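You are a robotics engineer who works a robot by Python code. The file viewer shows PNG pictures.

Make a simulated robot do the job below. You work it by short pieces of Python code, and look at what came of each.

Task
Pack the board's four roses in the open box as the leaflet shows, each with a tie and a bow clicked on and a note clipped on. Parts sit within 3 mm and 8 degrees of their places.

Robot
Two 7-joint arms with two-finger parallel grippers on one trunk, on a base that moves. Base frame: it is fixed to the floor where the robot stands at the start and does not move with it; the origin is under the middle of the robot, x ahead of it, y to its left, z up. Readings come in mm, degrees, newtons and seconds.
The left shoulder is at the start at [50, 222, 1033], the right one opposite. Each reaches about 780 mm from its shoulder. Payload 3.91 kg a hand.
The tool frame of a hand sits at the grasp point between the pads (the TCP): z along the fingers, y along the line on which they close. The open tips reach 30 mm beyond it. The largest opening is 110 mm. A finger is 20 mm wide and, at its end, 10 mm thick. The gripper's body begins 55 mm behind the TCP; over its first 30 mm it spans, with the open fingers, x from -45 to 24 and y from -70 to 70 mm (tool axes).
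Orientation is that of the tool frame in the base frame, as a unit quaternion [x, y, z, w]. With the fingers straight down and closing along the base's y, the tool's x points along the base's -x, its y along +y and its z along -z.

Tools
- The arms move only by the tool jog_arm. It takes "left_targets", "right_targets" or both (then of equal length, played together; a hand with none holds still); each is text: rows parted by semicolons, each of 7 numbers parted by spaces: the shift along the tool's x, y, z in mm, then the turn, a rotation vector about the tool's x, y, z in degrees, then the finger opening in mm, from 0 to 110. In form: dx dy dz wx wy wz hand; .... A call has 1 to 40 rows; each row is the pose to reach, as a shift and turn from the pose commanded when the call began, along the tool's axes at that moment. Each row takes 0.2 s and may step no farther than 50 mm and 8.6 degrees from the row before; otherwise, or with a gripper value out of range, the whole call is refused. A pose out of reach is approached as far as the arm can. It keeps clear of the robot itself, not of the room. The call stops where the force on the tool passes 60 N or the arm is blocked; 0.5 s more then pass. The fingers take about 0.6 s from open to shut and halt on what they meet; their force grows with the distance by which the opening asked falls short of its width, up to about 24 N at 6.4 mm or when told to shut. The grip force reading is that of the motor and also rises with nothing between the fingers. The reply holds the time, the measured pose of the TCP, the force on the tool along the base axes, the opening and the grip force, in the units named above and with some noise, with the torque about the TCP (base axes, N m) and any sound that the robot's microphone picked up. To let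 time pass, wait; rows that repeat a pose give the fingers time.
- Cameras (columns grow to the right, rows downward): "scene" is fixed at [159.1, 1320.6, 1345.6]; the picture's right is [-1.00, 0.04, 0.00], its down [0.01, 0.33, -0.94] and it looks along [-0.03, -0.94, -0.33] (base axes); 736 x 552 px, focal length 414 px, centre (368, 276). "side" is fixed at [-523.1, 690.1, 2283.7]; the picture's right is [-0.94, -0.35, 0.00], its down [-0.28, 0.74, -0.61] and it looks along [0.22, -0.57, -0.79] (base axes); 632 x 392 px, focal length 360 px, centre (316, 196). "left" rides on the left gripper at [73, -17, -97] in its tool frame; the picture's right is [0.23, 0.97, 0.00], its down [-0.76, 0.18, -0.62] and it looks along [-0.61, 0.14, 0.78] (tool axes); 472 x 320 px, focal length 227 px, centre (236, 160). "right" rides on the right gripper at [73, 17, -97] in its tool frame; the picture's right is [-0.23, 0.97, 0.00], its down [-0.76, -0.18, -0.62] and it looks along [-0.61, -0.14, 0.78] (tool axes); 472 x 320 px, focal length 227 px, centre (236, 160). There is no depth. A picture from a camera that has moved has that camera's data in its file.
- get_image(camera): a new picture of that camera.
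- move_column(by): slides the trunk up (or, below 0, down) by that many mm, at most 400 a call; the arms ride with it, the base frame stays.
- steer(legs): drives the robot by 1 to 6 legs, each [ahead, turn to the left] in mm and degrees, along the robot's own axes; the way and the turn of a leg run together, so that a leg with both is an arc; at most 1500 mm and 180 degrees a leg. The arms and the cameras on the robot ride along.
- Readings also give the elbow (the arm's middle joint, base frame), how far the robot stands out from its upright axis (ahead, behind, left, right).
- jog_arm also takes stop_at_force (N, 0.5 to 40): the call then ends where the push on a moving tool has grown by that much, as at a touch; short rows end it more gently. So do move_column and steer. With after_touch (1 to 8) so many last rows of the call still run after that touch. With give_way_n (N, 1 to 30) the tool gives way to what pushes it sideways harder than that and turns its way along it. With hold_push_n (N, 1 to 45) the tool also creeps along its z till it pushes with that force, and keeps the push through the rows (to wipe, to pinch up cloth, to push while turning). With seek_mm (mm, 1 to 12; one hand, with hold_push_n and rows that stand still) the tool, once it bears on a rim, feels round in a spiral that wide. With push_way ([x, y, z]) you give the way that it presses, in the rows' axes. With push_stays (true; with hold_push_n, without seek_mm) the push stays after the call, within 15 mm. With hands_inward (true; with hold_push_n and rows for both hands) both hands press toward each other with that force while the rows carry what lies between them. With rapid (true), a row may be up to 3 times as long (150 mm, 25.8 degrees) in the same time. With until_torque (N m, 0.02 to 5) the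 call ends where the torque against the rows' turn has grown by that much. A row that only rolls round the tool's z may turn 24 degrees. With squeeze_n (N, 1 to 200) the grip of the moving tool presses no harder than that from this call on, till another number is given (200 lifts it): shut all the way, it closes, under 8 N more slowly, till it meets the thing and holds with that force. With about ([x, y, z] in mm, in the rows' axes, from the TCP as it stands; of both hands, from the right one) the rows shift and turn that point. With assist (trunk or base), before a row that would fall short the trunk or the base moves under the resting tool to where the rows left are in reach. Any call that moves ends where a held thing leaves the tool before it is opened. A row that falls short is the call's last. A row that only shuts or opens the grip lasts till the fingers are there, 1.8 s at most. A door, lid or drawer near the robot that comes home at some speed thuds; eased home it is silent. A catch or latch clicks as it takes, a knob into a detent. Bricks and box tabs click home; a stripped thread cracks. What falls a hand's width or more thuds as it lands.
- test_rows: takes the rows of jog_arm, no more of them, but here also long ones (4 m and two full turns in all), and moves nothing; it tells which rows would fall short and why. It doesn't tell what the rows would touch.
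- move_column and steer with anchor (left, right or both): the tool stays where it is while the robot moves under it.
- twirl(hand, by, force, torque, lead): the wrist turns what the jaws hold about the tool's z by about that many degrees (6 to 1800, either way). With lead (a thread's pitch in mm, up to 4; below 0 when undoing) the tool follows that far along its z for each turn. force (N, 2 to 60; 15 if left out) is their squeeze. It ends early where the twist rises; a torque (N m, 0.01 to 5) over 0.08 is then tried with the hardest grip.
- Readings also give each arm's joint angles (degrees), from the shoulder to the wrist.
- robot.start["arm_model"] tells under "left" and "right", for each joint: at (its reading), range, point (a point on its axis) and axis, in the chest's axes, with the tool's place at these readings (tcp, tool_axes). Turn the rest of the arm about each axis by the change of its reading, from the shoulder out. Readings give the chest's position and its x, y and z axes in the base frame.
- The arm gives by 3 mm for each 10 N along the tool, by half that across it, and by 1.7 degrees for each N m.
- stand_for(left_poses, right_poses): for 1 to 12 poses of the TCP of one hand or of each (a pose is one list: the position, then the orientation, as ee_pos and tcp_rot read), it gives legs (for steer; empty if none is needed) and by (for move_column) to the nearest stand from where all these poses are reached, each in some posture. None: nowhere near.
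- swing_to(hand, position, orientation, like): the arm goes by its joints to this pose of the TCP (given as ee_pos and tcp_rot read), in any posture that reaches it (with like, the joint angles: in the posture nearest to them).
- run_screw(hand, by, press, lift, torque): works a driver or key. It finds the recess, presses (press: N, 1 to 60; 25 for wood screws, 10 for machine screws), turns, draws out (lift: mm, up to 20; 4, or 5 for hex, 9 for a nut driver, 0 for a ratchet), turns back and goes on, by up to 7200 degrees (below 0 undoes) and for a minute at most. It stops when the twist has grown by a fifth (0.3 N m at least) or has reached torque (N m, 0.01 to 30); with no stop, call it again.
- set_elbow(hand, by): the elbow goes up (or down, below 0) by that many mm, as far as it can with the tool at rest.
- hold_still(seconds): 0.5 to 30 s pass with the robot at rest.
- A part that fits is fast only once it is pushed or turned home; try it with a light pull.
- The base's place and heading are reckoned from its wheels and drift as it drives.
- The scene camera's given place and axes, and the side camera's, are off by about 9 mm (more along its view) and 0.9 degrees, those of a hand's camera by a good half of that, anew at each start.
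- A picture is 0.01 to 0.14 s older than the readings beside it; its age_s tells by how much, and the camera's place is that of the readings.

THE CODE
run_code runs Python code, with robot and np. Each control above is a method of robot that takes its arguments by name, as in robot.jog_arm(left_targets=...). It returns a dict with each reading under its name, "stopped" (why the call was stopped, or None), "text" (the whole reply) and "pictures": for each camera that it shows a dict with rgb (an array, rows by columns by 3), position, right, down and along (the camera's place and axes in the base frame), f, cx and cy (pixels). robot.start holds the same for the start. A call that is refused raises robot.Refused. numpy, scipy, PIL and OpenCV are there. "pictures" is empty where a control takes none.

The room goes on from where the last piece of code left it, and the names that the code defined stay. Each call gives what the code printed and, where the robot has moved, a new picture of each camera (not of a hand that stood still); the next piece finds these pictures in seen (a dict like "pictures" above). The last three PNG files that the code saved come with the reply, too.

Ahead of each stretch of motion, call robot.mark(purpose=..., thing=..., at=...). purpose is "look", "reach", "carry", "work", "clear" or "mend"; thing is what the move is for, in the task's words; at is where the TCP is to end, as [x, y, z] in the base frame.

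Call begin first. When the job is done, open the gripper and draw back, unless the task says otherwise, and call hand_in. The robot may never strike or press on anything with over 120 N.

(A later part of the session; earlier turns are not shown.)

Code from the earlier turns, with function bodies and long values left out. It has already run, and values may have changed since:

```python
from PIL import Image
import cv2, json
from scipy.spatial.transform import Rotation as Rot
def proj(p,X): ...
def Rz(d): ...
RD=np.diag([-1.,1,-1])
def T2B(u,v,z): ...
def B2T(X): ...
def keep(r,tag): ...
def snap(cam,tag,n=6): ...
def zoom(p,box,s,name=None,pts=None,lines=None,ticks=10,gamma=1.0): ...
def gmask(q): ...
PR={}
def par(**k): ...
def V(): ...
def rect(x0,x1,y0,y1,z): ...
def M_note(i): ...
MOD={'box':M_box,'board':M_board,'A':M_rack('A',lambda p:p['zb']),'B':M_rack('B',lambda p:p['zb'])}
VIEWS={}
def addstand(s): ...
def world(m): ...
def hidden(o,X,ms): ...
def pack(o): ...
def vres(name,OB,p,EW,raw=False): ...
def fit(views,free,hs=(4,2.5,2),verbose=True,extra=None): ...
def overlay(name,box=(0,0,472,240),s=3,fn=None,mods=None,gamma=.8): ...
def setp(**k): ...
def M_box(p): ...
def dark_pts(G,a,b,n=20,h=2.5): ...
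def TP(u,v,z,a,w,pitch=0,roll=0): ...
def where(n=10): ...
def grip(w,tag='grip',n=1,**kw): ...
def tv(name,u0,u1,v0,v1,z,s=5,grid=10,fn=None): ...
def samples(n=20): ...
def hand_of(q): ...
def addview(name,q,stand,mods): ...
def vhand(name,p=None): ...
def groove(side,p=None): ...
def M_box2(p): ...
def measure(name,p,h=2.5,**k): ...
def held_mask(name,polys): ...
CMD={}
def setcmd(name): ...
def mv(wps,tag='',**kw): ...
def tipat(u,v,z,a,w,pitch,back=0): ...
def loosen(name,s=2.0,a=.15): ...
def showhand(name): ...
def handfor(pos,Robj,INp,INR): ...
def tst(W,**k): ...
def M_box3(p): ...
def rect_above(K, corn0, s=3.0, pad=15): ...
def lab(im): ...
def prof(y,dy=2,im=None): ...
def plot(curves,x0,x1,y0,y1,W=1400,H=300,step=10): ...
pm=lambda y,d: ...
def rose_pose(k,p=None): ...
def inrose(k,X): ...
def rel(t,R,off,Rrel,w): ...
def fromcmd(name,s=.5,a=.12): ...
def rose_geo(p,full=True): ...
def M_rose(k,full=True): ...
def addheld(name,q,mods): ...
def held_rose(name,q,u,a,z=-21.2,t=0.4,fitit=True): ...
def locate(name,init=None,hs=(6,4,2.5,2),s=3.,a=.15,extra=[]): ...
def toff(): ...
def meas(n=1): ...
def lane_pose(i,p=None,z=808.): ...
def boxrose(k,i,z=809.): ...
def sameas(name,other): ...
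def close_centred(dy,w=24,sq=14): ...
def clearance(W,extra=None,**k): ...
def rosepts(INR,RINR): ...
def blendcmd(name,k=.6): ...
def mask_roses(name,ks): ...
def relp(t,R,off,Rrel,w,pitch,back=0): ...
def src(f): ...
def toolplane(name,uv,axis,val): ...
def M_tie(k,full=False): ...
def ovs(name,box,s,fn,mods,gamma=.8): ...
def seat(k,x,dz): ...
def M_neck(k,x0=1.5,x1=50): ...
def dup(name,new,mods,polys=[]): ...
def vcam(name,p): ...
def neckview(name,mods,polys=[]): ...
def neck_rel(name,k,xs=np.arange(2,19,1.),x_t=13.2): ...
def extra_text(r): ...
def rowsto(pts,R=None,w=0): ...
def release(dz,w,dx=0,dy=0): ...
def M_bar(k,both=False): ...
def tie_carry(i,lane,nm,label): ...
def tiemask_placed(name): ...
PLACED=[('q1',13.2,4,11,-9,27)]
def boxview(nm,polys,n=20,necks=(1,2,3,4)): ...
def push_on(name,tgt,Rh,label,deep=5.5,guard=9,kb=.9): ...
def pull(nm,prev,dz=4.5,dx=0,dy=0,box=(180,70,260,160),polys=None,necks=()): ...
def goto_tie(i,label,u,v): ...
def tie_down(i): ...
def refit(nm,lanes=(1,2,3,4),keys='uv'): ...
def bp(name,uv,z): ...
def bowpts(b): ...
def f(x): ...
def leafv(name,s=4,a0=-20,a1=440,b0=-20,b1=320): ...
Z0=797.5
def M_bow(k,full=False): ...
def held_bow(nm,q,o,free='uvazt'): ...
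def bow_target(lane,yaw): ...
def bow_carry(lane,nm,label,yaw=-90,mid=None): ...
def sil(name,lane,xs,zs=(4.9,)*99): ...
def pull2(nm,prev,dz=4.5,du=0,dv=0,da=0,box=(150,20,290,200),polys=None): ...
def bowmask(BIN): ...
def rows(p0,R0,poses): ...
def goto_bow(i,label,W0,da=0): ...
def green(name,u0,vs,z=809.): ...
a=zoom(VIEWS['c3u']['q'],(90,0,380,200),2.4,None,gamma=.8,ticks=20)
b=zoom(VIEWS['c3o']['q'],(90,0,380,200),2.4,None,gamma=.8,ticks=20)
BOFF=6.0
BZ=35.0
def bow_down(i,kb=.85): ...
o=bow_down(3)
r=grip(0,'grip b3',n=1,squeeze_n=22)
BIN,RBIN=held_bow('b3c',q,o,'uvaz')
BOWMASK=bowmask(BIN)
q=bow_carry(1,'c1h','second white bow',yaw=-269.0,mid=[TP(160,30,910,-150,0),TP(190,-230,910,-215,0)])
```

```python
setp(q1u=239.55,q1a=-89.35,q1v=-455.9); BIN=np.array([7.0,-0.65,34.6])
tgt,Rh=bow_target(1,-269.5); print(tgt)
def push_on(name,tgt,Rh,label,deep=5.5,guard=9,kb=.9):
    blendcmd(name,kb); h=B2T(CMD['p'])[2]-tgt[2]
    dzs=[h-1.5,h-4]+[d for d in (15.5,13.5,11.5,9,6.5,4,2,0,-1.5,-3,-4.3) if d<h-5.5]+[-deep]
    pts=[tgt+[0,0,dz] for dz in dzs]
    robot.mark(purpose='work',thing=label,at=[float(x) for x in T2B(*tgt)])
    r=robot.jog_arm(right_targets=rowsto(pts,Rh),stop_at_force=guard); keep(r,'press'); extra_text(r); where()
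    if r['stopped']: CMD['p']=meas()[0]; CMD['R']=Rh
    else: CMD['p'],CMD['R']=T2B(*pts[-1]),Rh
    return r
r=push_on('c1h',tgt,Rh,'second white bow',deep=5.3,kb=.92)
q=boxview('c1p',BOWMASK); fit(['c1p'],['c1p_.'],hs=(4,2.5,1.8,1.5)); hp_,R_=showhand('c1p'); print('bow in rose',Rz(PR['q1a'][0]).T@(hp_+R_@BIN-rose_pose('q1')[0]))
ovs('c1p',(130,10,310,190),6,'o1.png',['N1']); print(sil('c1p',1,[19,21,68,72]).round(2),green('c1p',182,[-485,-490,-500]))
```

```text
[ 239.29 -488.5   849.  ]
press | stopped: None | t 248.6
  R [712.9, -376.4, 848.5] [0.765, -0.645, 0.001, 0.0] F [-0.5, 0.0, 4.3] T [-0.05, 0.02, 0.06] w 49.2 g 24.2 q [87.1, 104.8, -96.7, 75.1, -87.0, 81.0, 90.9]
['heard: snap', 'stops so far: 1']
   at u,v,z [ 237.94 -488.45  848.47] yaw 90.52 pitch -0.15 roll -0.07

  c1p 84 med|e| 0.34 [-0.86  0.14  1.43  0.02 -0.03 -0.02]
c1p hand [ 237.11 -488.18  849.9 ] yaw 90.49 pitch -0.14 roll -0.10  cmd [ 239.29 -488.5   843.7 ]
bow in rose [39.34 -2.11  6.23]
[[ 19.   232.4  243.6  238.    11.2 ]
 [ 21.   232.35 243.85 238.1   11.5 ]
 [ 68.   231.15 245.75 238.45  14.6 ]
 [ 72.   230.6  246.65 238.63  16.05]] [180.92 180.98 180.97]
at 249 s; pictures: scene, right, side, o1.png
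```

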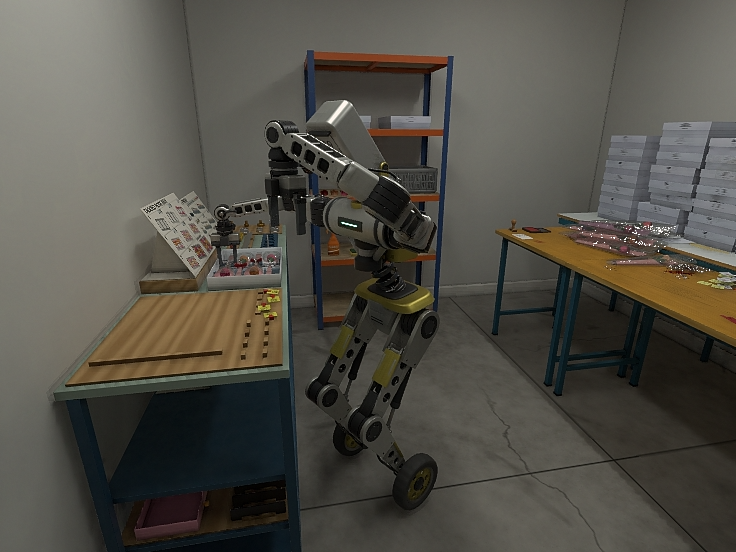

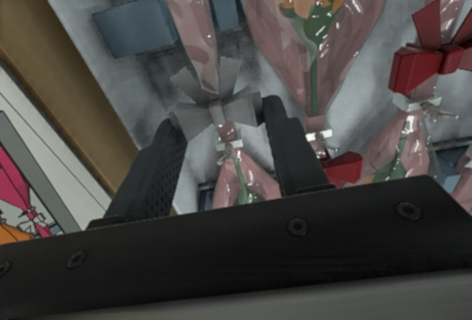

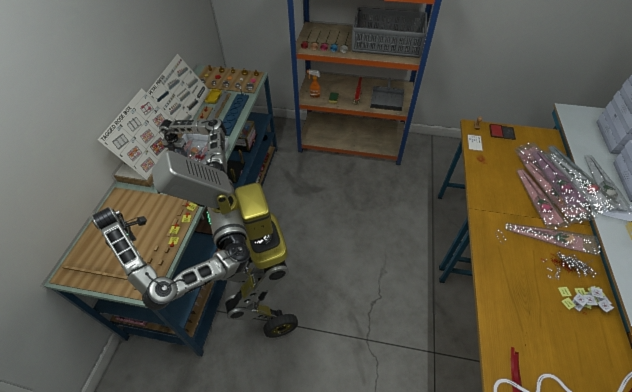

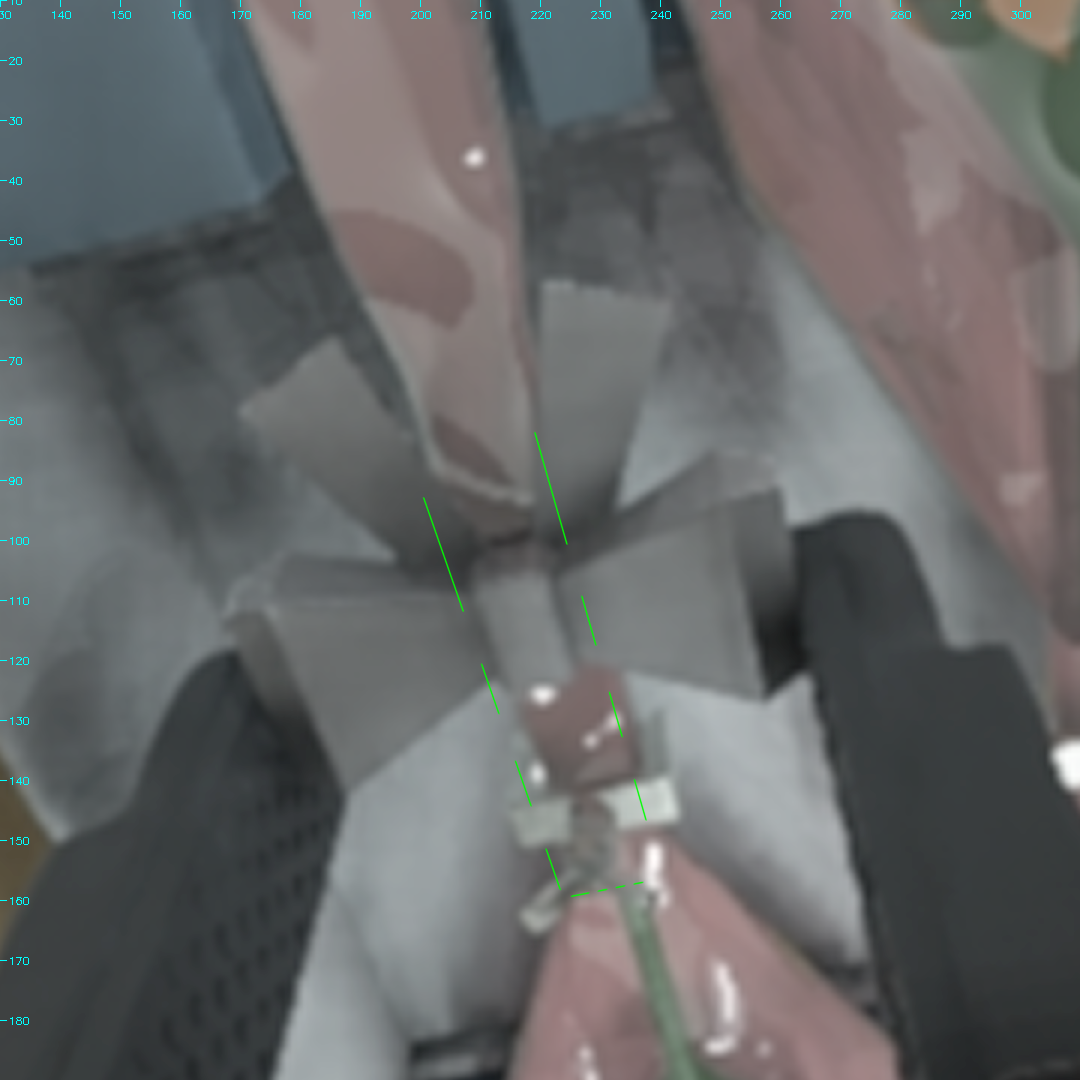

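```python
for n in('c1h','c1p'):
    VIEWS[n]['mods']=['G','J']; loosen(n,1.,.08)
    for i in range(6): PR['%s_%d'%(n,i)][0]=0
    fit([n],[n+'_.'],hs=(3,2,1.5)); showhand(n); print(sil(n,1,[68,72]).round(2),green(n,182,[-485,-490,-500]))
overlay('c1p',(0,0,472,240),3,fn='o1.png',mods=['box','G','J']); overlay('c1h',(0,0,472,240),3,fn='o2.png',mods=['box','G','J']);
```

```text
c1h 46 med|e| 0.17 [ 1.3  -0.36 -1.04  0.02  0.07 -0.01]
c1h hand [ 234.59 -491.16  870.02] yaw 90.96 pitch -0.14 roll -0.01  cmd [ 239.29 -488.5   843.7 ]
[[ 68.   233.15 247.9  240.53  14.75]
 [ 72.   232.45 248.55 240.5   16.1 ]] [183.28 183.26 183.21]

  c1p 54 med|e| 0.21 [ 0.73  0.59 -0.57 -0.01  0.02 -0.02]
c1p hand [ 238.76 -487.99  847.9 ] yaw 90.49 pitch -0.15 roll -0.05  cmd [ 239.29 -488.5   843.7 ]
[[ 68.   232.6  246.8  239.7   14.2 ]
 [ 72.   232.   247.75 239.88  15.75]] [183.04 183.1  183.09]
at 249 s; pictures: o1.png, o2.png
```

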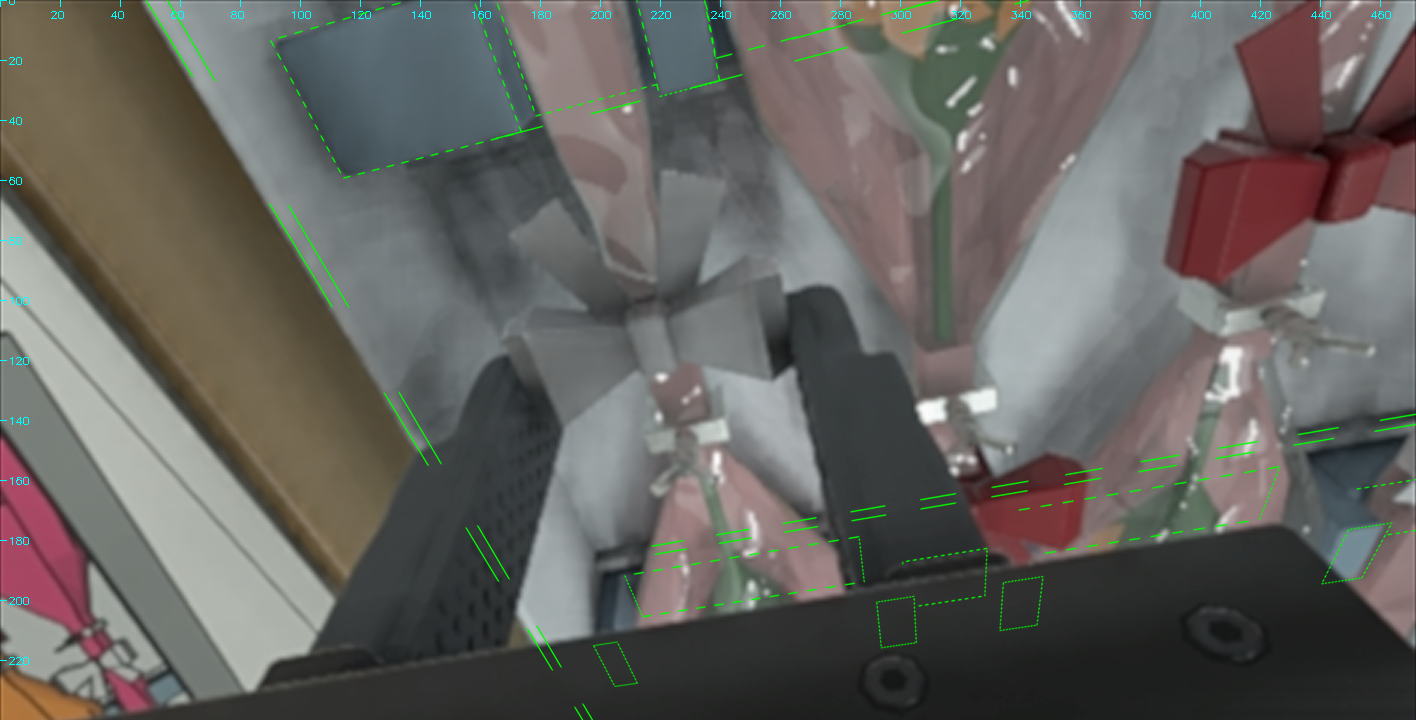

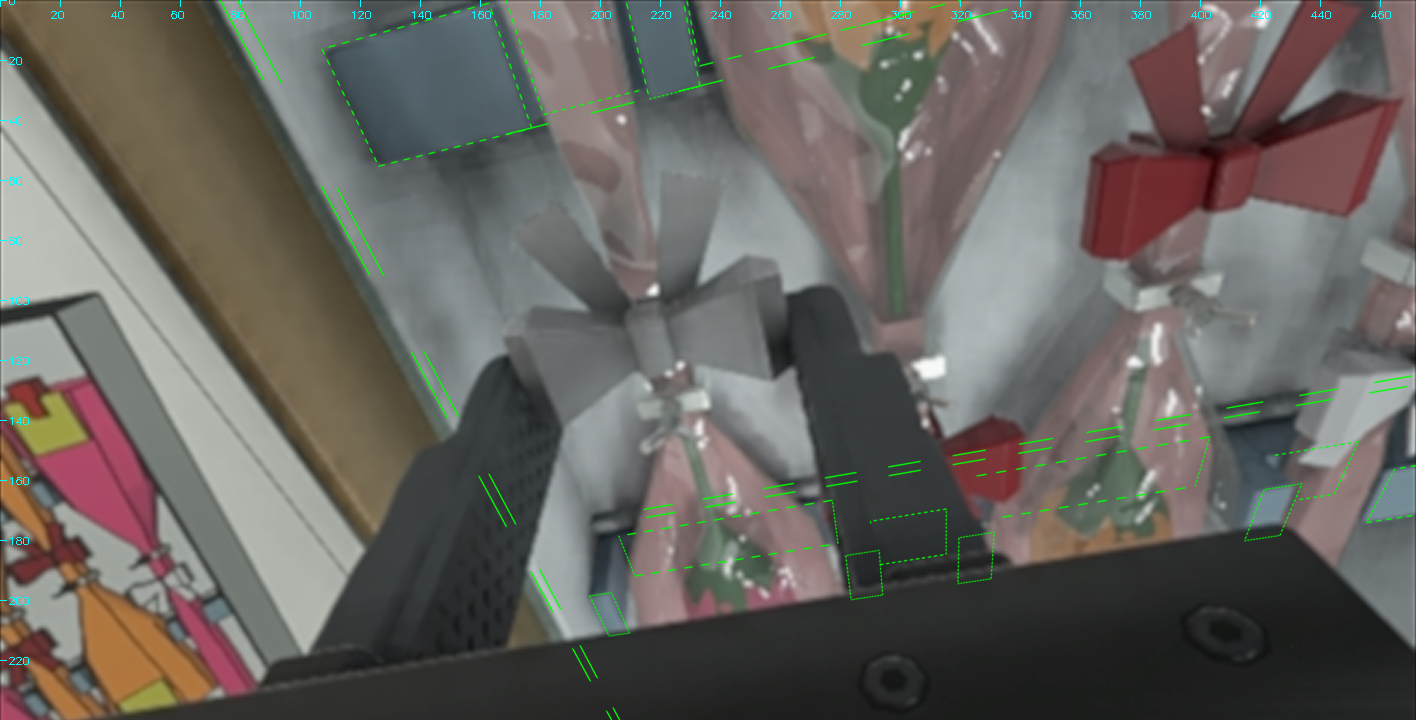

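```python
pull2('c1u','c1p',dz=8.6,du=-.3,dv=-.7,da=-0.5,box=(150,10,290,190))
n='c1u'; VIEWS[n]['mods']=['G','J']; loosen(n,1.,.08)
for i in range(6): PR['%s_%d'%(n,i)][0]=0
fit([n],[n+'_.'],hs=(3,2,1.5)); showhand(n); print(sil(n,1,[19,68,72]).round(2),green(n,182,[-485,-490,-500]))
```

```text
pull | stopped: None | t 249.5
  R [712.9, -377.1, 854.7] [0.762, -0.648, 0.001, 0.0] F [0.0, 0.1, -0.9] T [0.0, -0.03, 0.0] w 49.2 g 23.5 q [87.1, 105.0, -95.4, 75.2, -87.3, 82.2, 91.4]
['stops so far: 1']

  c1u 87 med|e| 0.24 [ 0.59  0.14 -1.67  0.01 -0.   -0.01]
c1u hand [ 238.98 -488.87  853.1 ] yaw 89.98 pitch -0.14 roll -0.06  cmd [ 238.99 -489.2   852.3 ]

  c1u 46 med|e| 0.33 [ 0.55  0.11 -1.11  0.01  0.01 -0.  ]
c1u hand [ 238.94 -488.89  853.67] yaw 89.99 pitch -0.14 roll -0.05  cmd [ 238.99 -489.2   852.3 ]
[[ 19.   234.75 246.45 240.6   11.7 ]
 [ 68.   233.2  247.85 240.53  14.65]
 [ 72.   232.4  248.9  240.65  16.5 ]] [183.28 183.37 183.39]
at 249 s; pictures: scene, right, side, o1.png
```

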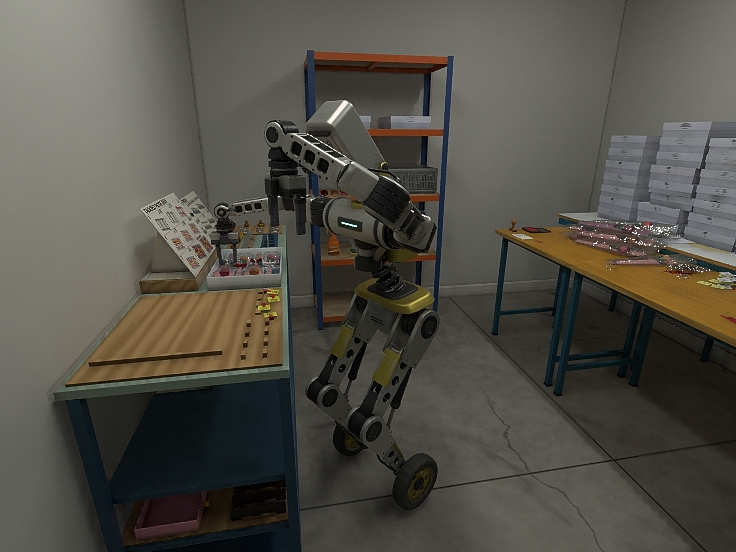

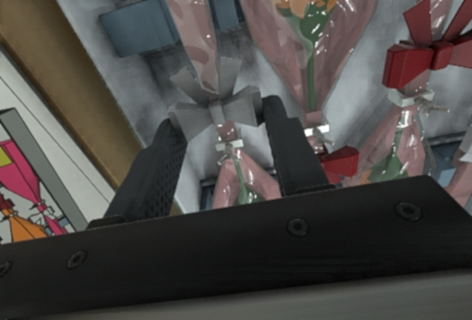

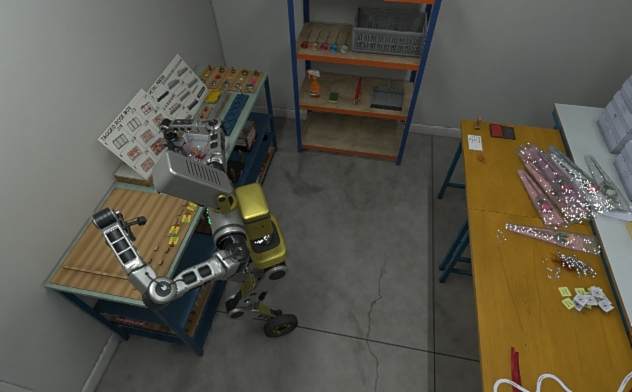

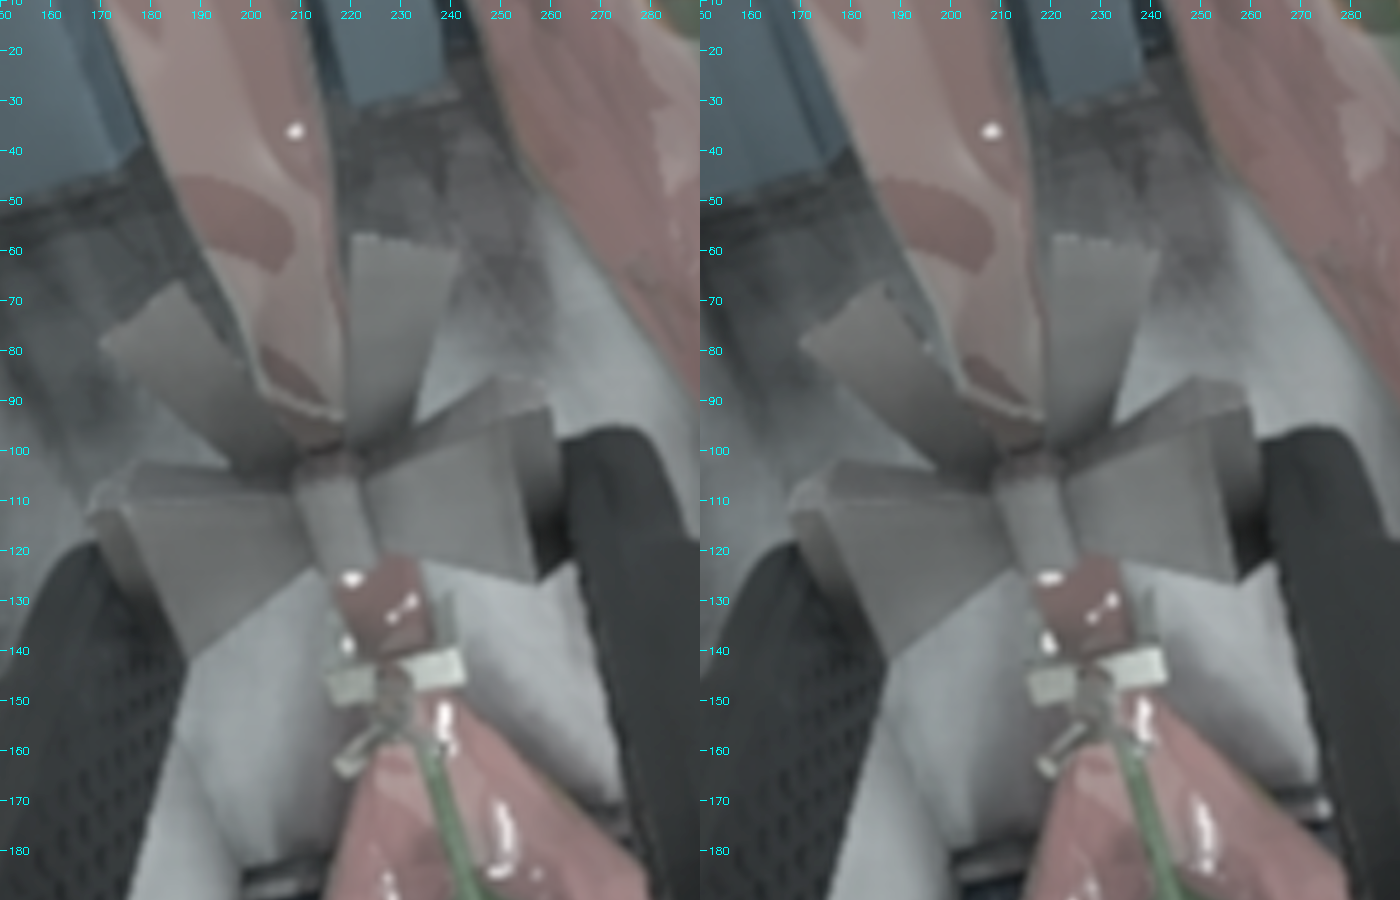

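```python
robot.mark(purpose='clear',thing='second white bow',at=[float(x) for x in CMD['p']+[0,0,60]])
release(4.0,54.5,dx=0.2,dy=.5); PLACED.append(('q1',48,21,27,-9,21)); setp(q1u=239.2,q1a=-90,q1v=-456.5)
q=boxview('c1o',[],12); n='c1o'; VIEWS[n]['mods']=['G','J']; loosen(n,1.,.08); fit([n],[n+'_.'],hs=(3,2,1.5)); showhand(n); print(sil(n,1,[19,68,72]).round(2),green(n,182,[-485,-490,-500]))
zoom(VIEWS['t0h']['q'],(195,110,275,205),12,'o1.png',gamma=.7)
zoom(VIEWS['t0g']['q'],(185,135,265,215),12,'o2.png',gamma=.7)
zoom(VIEWS['c1h']['q'],(0,105,60,185),12,'o3.png',gamma=.7)
p=V()
for k in range(4):
    X=np.array([p['n%du'%k],p['n%dv'%k],792.]); o=[]
    for n in VIEWS:
        if VIEWS[n]['stand']=='tool' or 'same' in VIEWS[n]: continue
        c=vcam(n,p); d=(X-c['position'])@c['along']
        if d<20: continue
        uv=proj(c,X[None])[0]
        if 3<uv[0]<469 and 3<uv[1]<317 and not gmask(VIEWS[n]['q'])[int(uv[1]),int(uv[0])]: o.append((round(d),n,uv.round(0).tolist()))
    print(k,X.round(1),round(p['n%da'%k],1),sorted(o)[:6])
```

```text
release | stopped: None | t 250.3
  R [712.7, -376.2, 850.8] [0.762, -0.648, 0.001, 0.0] F [0.1, 1.1, 1.3] T [-0.01, 0.0, 0.02] w 54.1 g 0.0 q [86.8, 104.8, -95.9, 75.1, -87.0, 81.5, 91.3]
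['right_mean force: [-0.43, -0.13, -0.12]', 'stops so far: 1']

  c1o 46 med|e| 0.39 [ 0.59 -0.06 -0.68  0.    0.02 -0.05]
c1o hand [ 238.79 -488.88  850.34] yaw 89.96 pitch -0.13 roll -0.02  cmd [ 238.49 -489.4   848.3 ]
[[ 19.   233.85 245.3  239.58  11.45]
 [ 68.   232.4  246.45 239.43  14.05]
 [ 72.   231.5  247.25 239.38  15.75]] [183.19 183.26 183.27]
0 [  45.2 -186.1  792. ] 169.6 [(308, 'H3', [94.0, 159.0]), (383, 'L0', [96.0, 65.0]), (385, 'L1', [170.0, 19.0]), (413, 'R1', [345.0, 21.0]), (442, 'R0', [294.0, 91.0])]
1 [  40.2 -111.2  792. ] 98.6 [(130, 'A3', [71.0, 103.0]), (130, 'A4', [71.0, 102.0]), (150, 'A2', [89.0, 151.0]), (210, 'A1', [134.0, 107.0]), (322, 'H3', [50.0, 171.0]), (374, 'L1', [213.0, 6.0])]
2 [ 68.5 -36.6 792. ] 94.6 [(101, 'A2', [45.0, 8.0]), (160, 'A1', [115.0, 4.0]), (383, 'L1', [260.0, 17.0]), (405, 'L0', [186.0, 85.0]), (421, 'R0', [377.0, 72.0])]
3 [ 47.3  19.  792. ] -80.0 [(167, 't0g', [233.0, 188.0]), (197, 't0h', [238.0, 158.0]), (394, 'L0', [218.0, 75.0]), (396, 'R0', [410.0, 48.0])]
at 250 s; pictures: scene, right, side, o1.png, o2.png, o3.png
```

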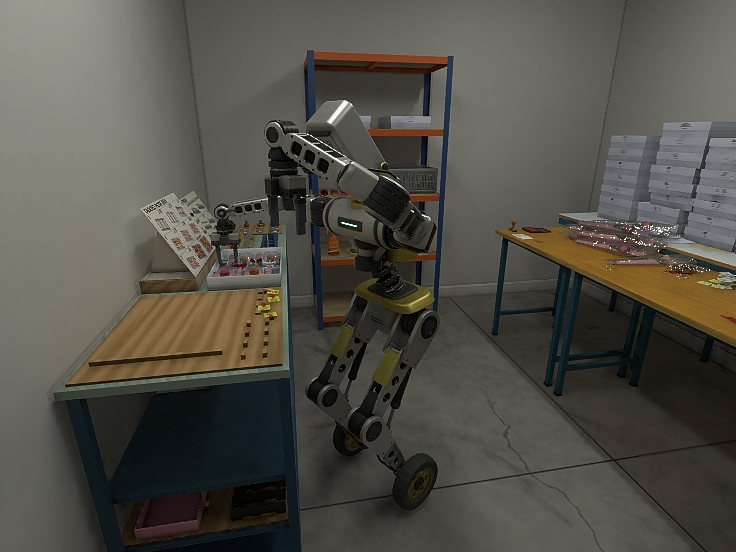

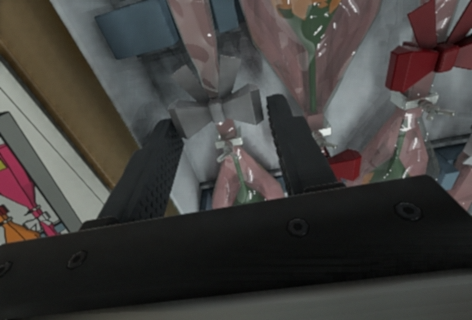

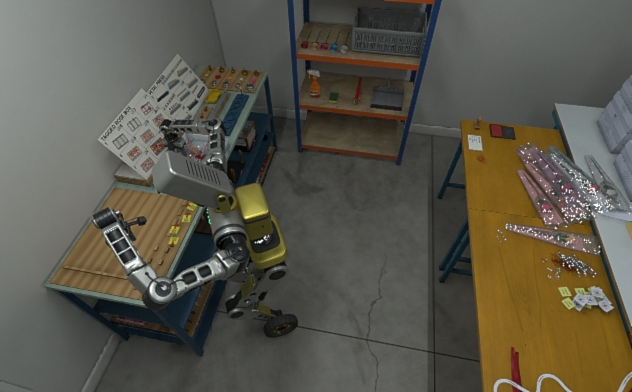

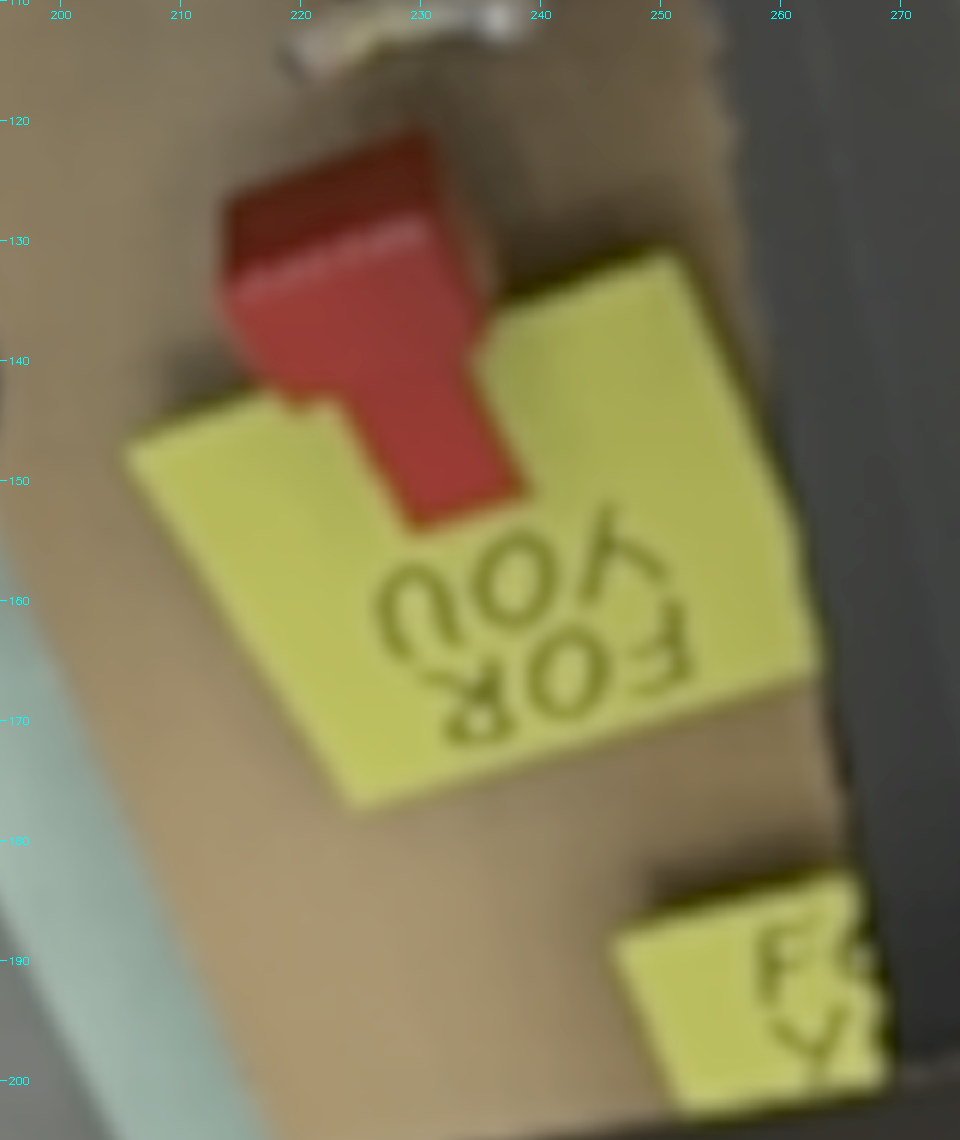

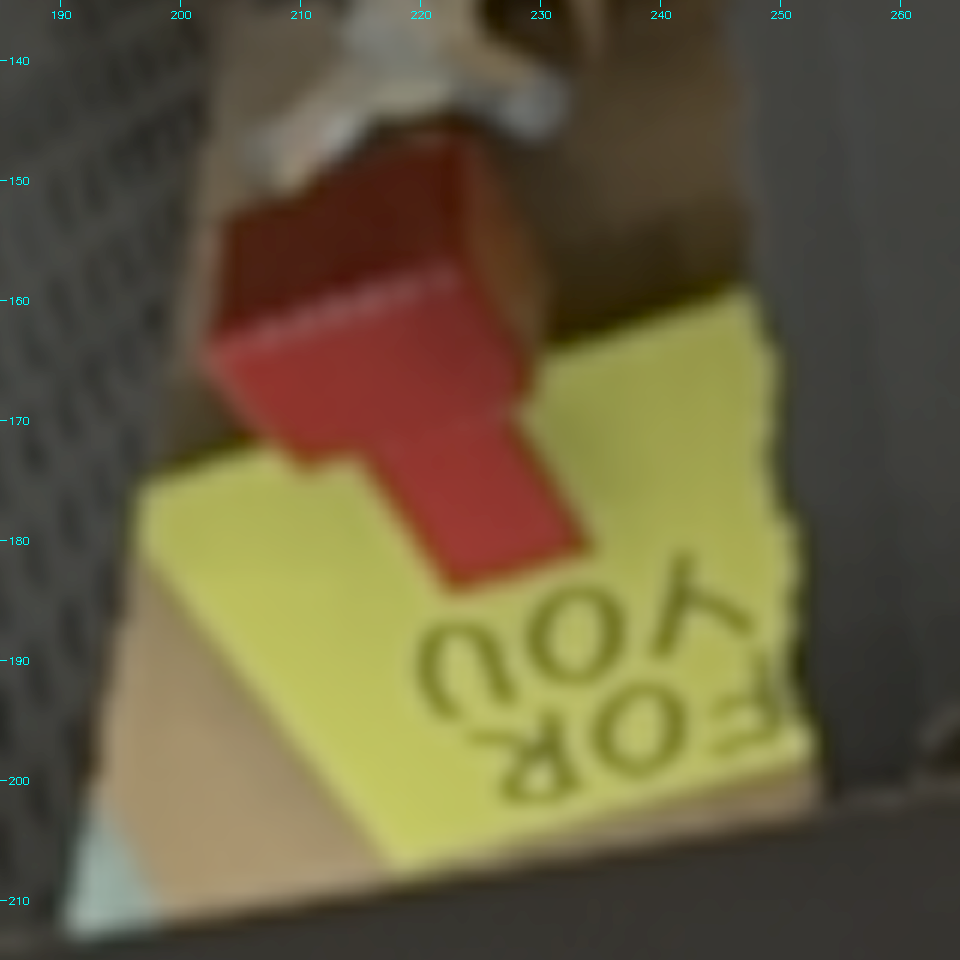

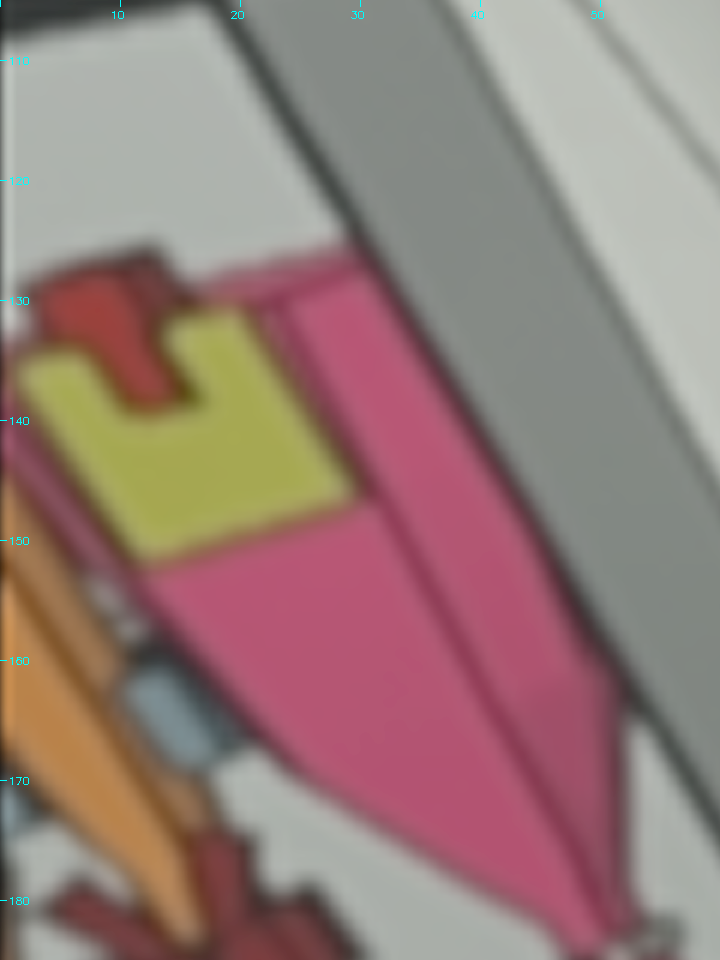

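```python
zoom(VIEWS['A3']['q'],(10,50,150,170),8,'o1.png',gamma=.65)
zoom(VIEWS['A2']['q'],(0,0,170,200),6,'o2.png',gamma=.65)
zoom(VIEWS['A1']['q'],(70,0,200,150),7,'o3.png',gamma=.65)
for n in('A1','A2','A3'): print(n,vcam(n,V())['position'])
```

```text
A1 [151.92 -43.02 987.6 ]
A2 [152.02 -43.86 914.13]
A3 [141.24 -70.23 915.22]
at 250 s; pictures: o1.png, o2.png, o3.png
```

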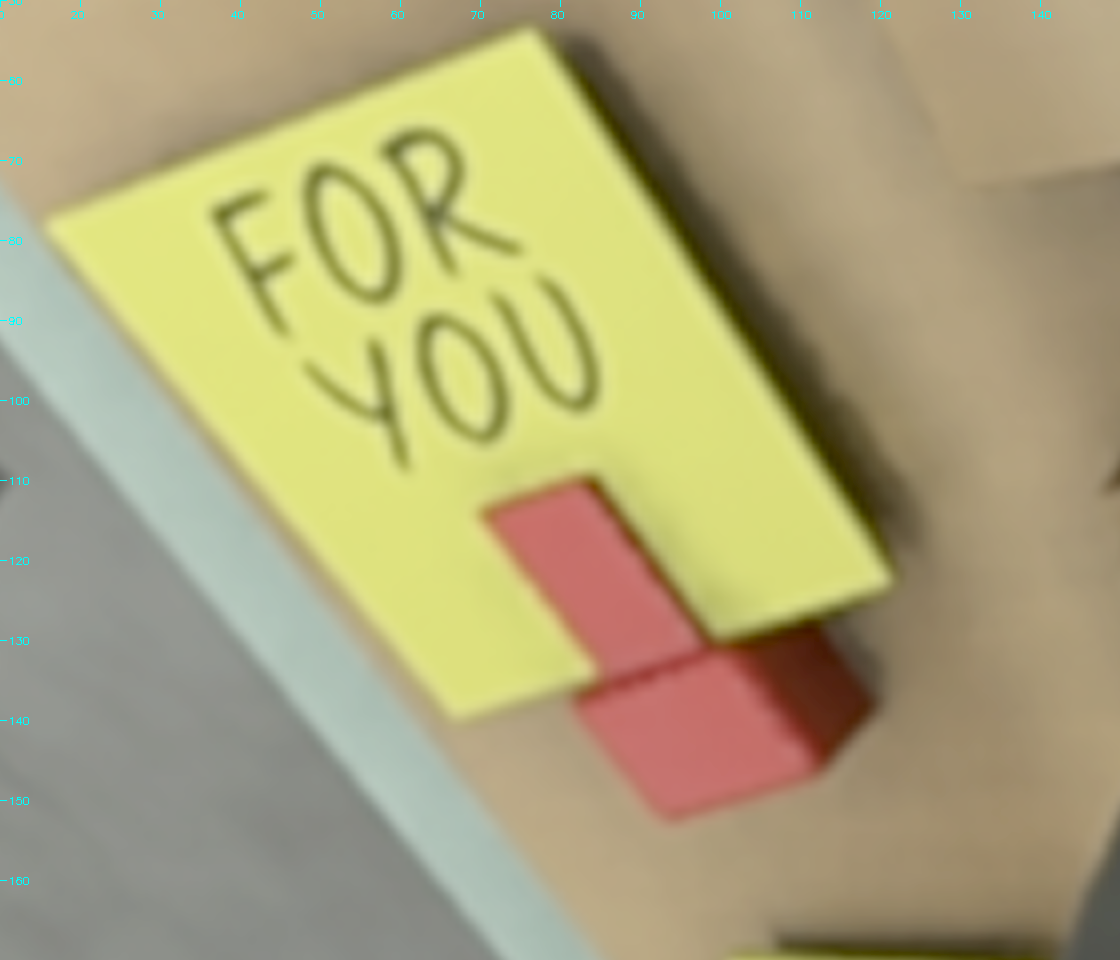

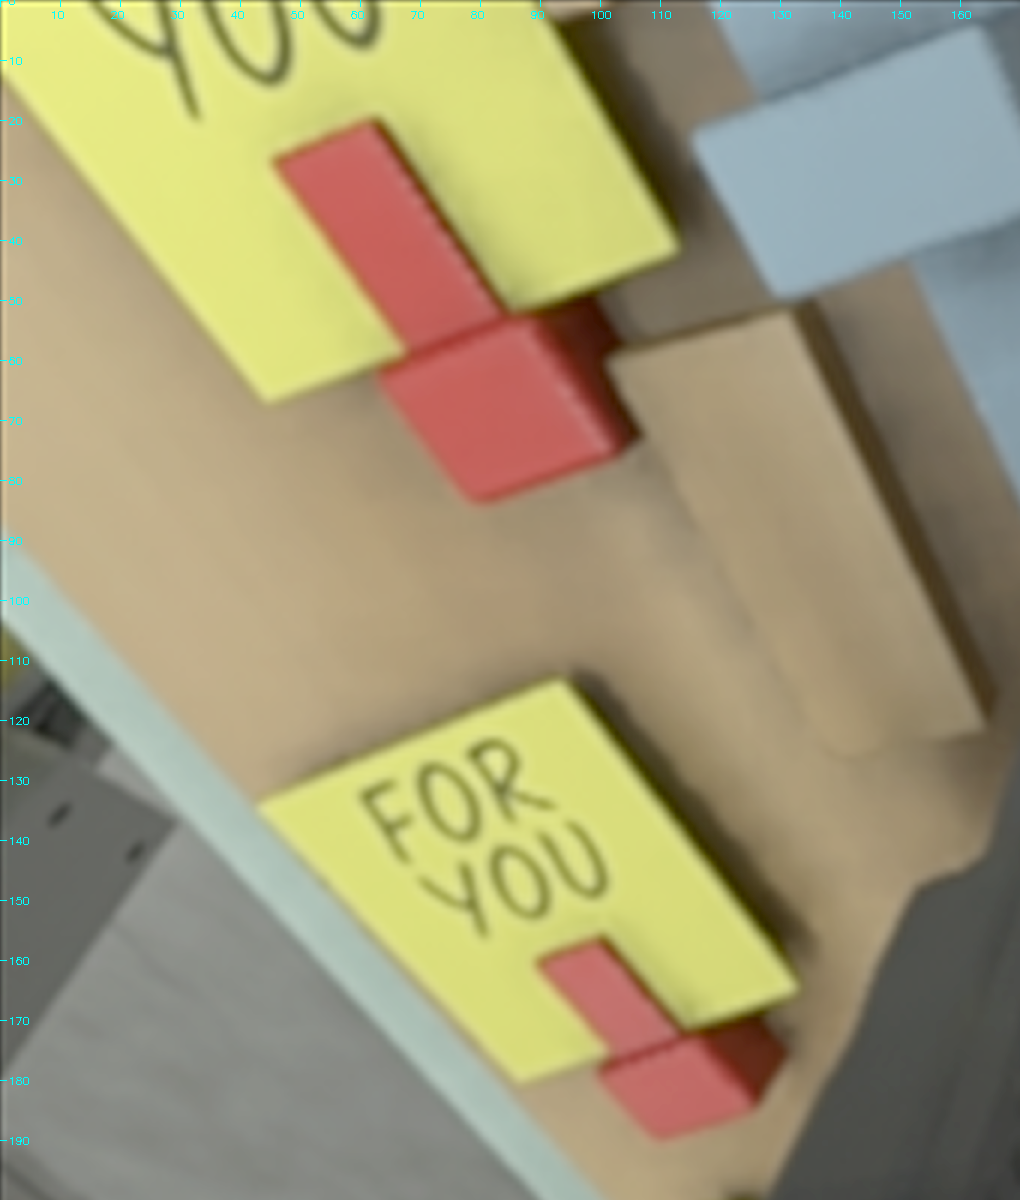

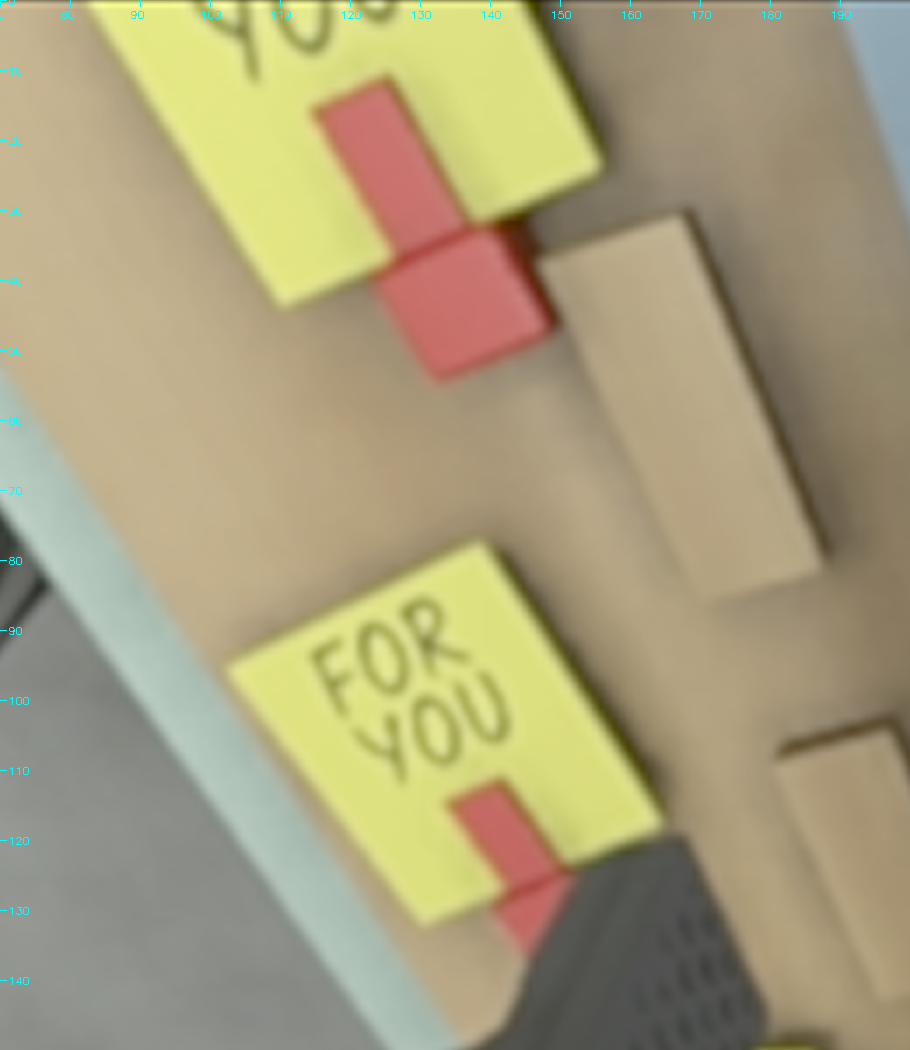

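```python
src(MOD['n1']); print(PR['nh'],PR['nw'],PR['zn'],PR['zb'])
def tri2(obs):
    A=np.zeros((3,3)); b=np.zeros(3)
    for n,(u_,v_) in obs.items():
        c=vcam(n,V()); d=c['along']+c['right']*(u_-c['cx'])/c['f']+c['down']*(v_-c['cy'])/c['f']; d/=np.linalg.norm(d); M=np.eye(3)-np.outer(d,d); A+=M; b+=M@c['position']
    return np.linalg.solve(A,b)
print('n2 block top back right',tri2({'A1':(148.7,46.5),'A2':(103,76)}),'back left',tri2({'A1':(132.7,54.6),'A2':(79,84.3)}))
print('n2 tongue',tri2({'A1':(114.4,15.4),'A2':(45,26.3)}),tri2({'A1':(125,10.6),'A2':(62,19.3)}))
print('n2 card',tri2({'A1':(110.3,44),'A2':(44.5,67.5)}),tri2({'A1':(156.4,23.8),'A2':(113.5,41.5)}))
print('rest',tri2({'A1':(147,37),'A2':(101,60)}),tri2({'A1':(167.5,30.2),'A2':(131.5,51.3)}),tri2({'A1':(187.5,81),'A2':(164.5,121.5)}))
print('n1 block',tri2({'A3':(93.3,153),'A2':(109.5,190)}),tri2({'A3':(112.7,146.5),'A2':(126,184)}),'bottom',bp('A3',(119.7,138),784.5))
```

```text
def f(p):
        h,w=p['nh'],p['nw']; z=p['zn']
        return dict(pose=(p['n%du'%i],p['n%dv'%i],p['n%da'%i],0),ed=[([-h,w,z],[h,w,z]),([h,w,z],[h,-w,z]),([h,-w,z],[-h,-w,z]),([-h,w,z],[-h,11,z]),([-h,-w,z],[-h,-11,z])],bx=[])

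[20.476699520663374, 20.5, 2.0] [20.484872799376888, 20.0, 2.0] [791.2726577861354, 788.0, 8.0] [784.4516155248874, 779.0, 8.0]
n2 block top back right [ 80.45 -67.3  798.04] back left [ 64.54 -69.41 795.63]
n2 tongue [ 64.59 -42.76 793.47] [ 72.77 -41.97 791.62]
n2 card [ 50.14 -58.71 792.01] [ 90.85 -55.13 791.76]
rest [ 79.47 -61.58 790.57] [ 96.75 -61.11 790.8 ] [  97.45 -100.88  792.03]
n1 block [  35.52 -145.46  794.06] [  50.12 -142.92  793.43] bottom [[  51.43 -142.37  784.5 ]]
at 250 s; pictures: none, as the robot has not moved
```

```python
par(Nbl=(12,1.5),Nbw=(7.4,1),Nbh=(9.2,2),Ntl=(16,1.5),Ntw=(4.2,1),Nth=(8,2),Nch=(6.8,1),Nt=(0,1.5),Nx0=(0,1))
def note_geo(p):
    h,w,zc=p['nh'],p['nw'],p['Nch']; x0=-h+p['Nx0']; x1=x0-p['Nbl']; bw,bh,tw,th,x2=p['Nbw'],p['Nbh'],p['Ntw'],p['Nth'],x0+p['Ntl']; X,Y=np.array([1.,0,0]),np.array([0,1.,0])
    ed=[([h,w,zc],[h,-w,zc]),([x1,-bw,bh],[x1,bw,bh]),([x1,-bw,0],[x1,bw,0]),([x2,-tw,th],[x2,tw,th]),([x0,-bw,bh],[x0,bw,bh])]; sd=[None,None,-X,-X,X]
    ed+=[([x2,-tw,zc],[x2,tw,zc])]; sd+=[X]
    for s in(1,-1):
        ed+=[([-h,s*w,zc],[h,s*w,zc]),([-h,s*w,zc],[-h,s*11,zc]),([x1,s*bw,bh],[x0,s*bw,bh]),([x1,s*bw,0],[x0-4,s*bw,0]),([x0+3,s*tw,th],[x2,s*tw,th]),([x0+3,s*tw,zc],[x2,s*tw,zc]),([x1,s*bw,0],[x1,s*bw,bh]),([x1,s*bw,0],[x1,s*bw,bh])]
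        sd+=[None,None,None,s*Y,-s*Y,s*Y,-X,s*Y]
    return ed,sd
def M_note(k):
    def f(p):
        ed,sd=note_geo(p); return dict(pose=(p[k+'u'],p[k+'v'],p[k+'a'],p.get(k+'z',p['zb']),Rot.from_euler('YX',[p.get(k+'t',p['Nt']),p.get(k+'r',0)],degrees=True).as_matrix()),ed=ed,bx=[],side=sd)
    return f
for i in range(4): MOD['n%d'%i]=M_note('n%d'%i)
par(Ku=(88.4,2),Kv=(-81,3),Ka=(91,1),Kl=(20,2),Kw=(8.7,1),Kh=(6.3,2),K2u=(87.5,2),K2v=(-19,3),K2a=(91,1),K3u=(89.5,2),K3v=(-143,3),K3a=(91,1))
def M_rest(k):
    def f(p):
        l,w,h=p['Kl'],p['Kw'],p['Kh']; ed=rect(-l,l,-w,w,h); sd=[None]*4
        for s in(1,-1): ed+=[([s*l,-w,0],[s*l,w,0]),([-l,s*w,0],[l,s*w,0])]; sd+=[np.array([s,0,0.]),np.array([0,s,0.])]
        return dict(pose=(p[k+'u'],p[k+'v'],p[k+'a'],p['zb']),ed=ed,bx=[([-l,-w,0],[l,w,h])],side=sd)
    return f
for k in('K','K2','K3'): MOD[k+'r']=M_rest(k)
print({n:VIEWS[n]['mods'] for n in('A1','A2','A3','A4','t0h','t0g','b0h','b0g')})
ovs('A2',(0,0,200,200),5,'o1.png',['n1','n2','Kr','K3r'],gamma=.65); ovs('b0h',(150,140,260,215),9,'o2.png',['n2','n3','K2r'],gamma=.65); ovs('t0h',(195,110,275,205),10,'o3.png',['n2','n3'],gamma=.7)
```

```text
{'A1': ['box', 'board', 'A', 'B', 'n0', 'n1', 'n2', 'n3', 'r4'], 'A2': ['board', 'C', 'n0', 'n1', 'n2'], 'A3': ['board', 'C', 'n0', 'n1', 'n2'], 'A4': ['board', 'E', 'n0', 'n1', 'n2'], 't0h': ['board', 't0', 'k0', 'n3', 'b0'], 't0g': ['board', 't0', 'k0', 'n3', 'b0'], 'b0h': ['board', 'b0', 'k0E'], 'b0g': ['board', 'b0', 'k0E']}
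at 250 s; pictures: o1.png, o2.png, o3.png
```

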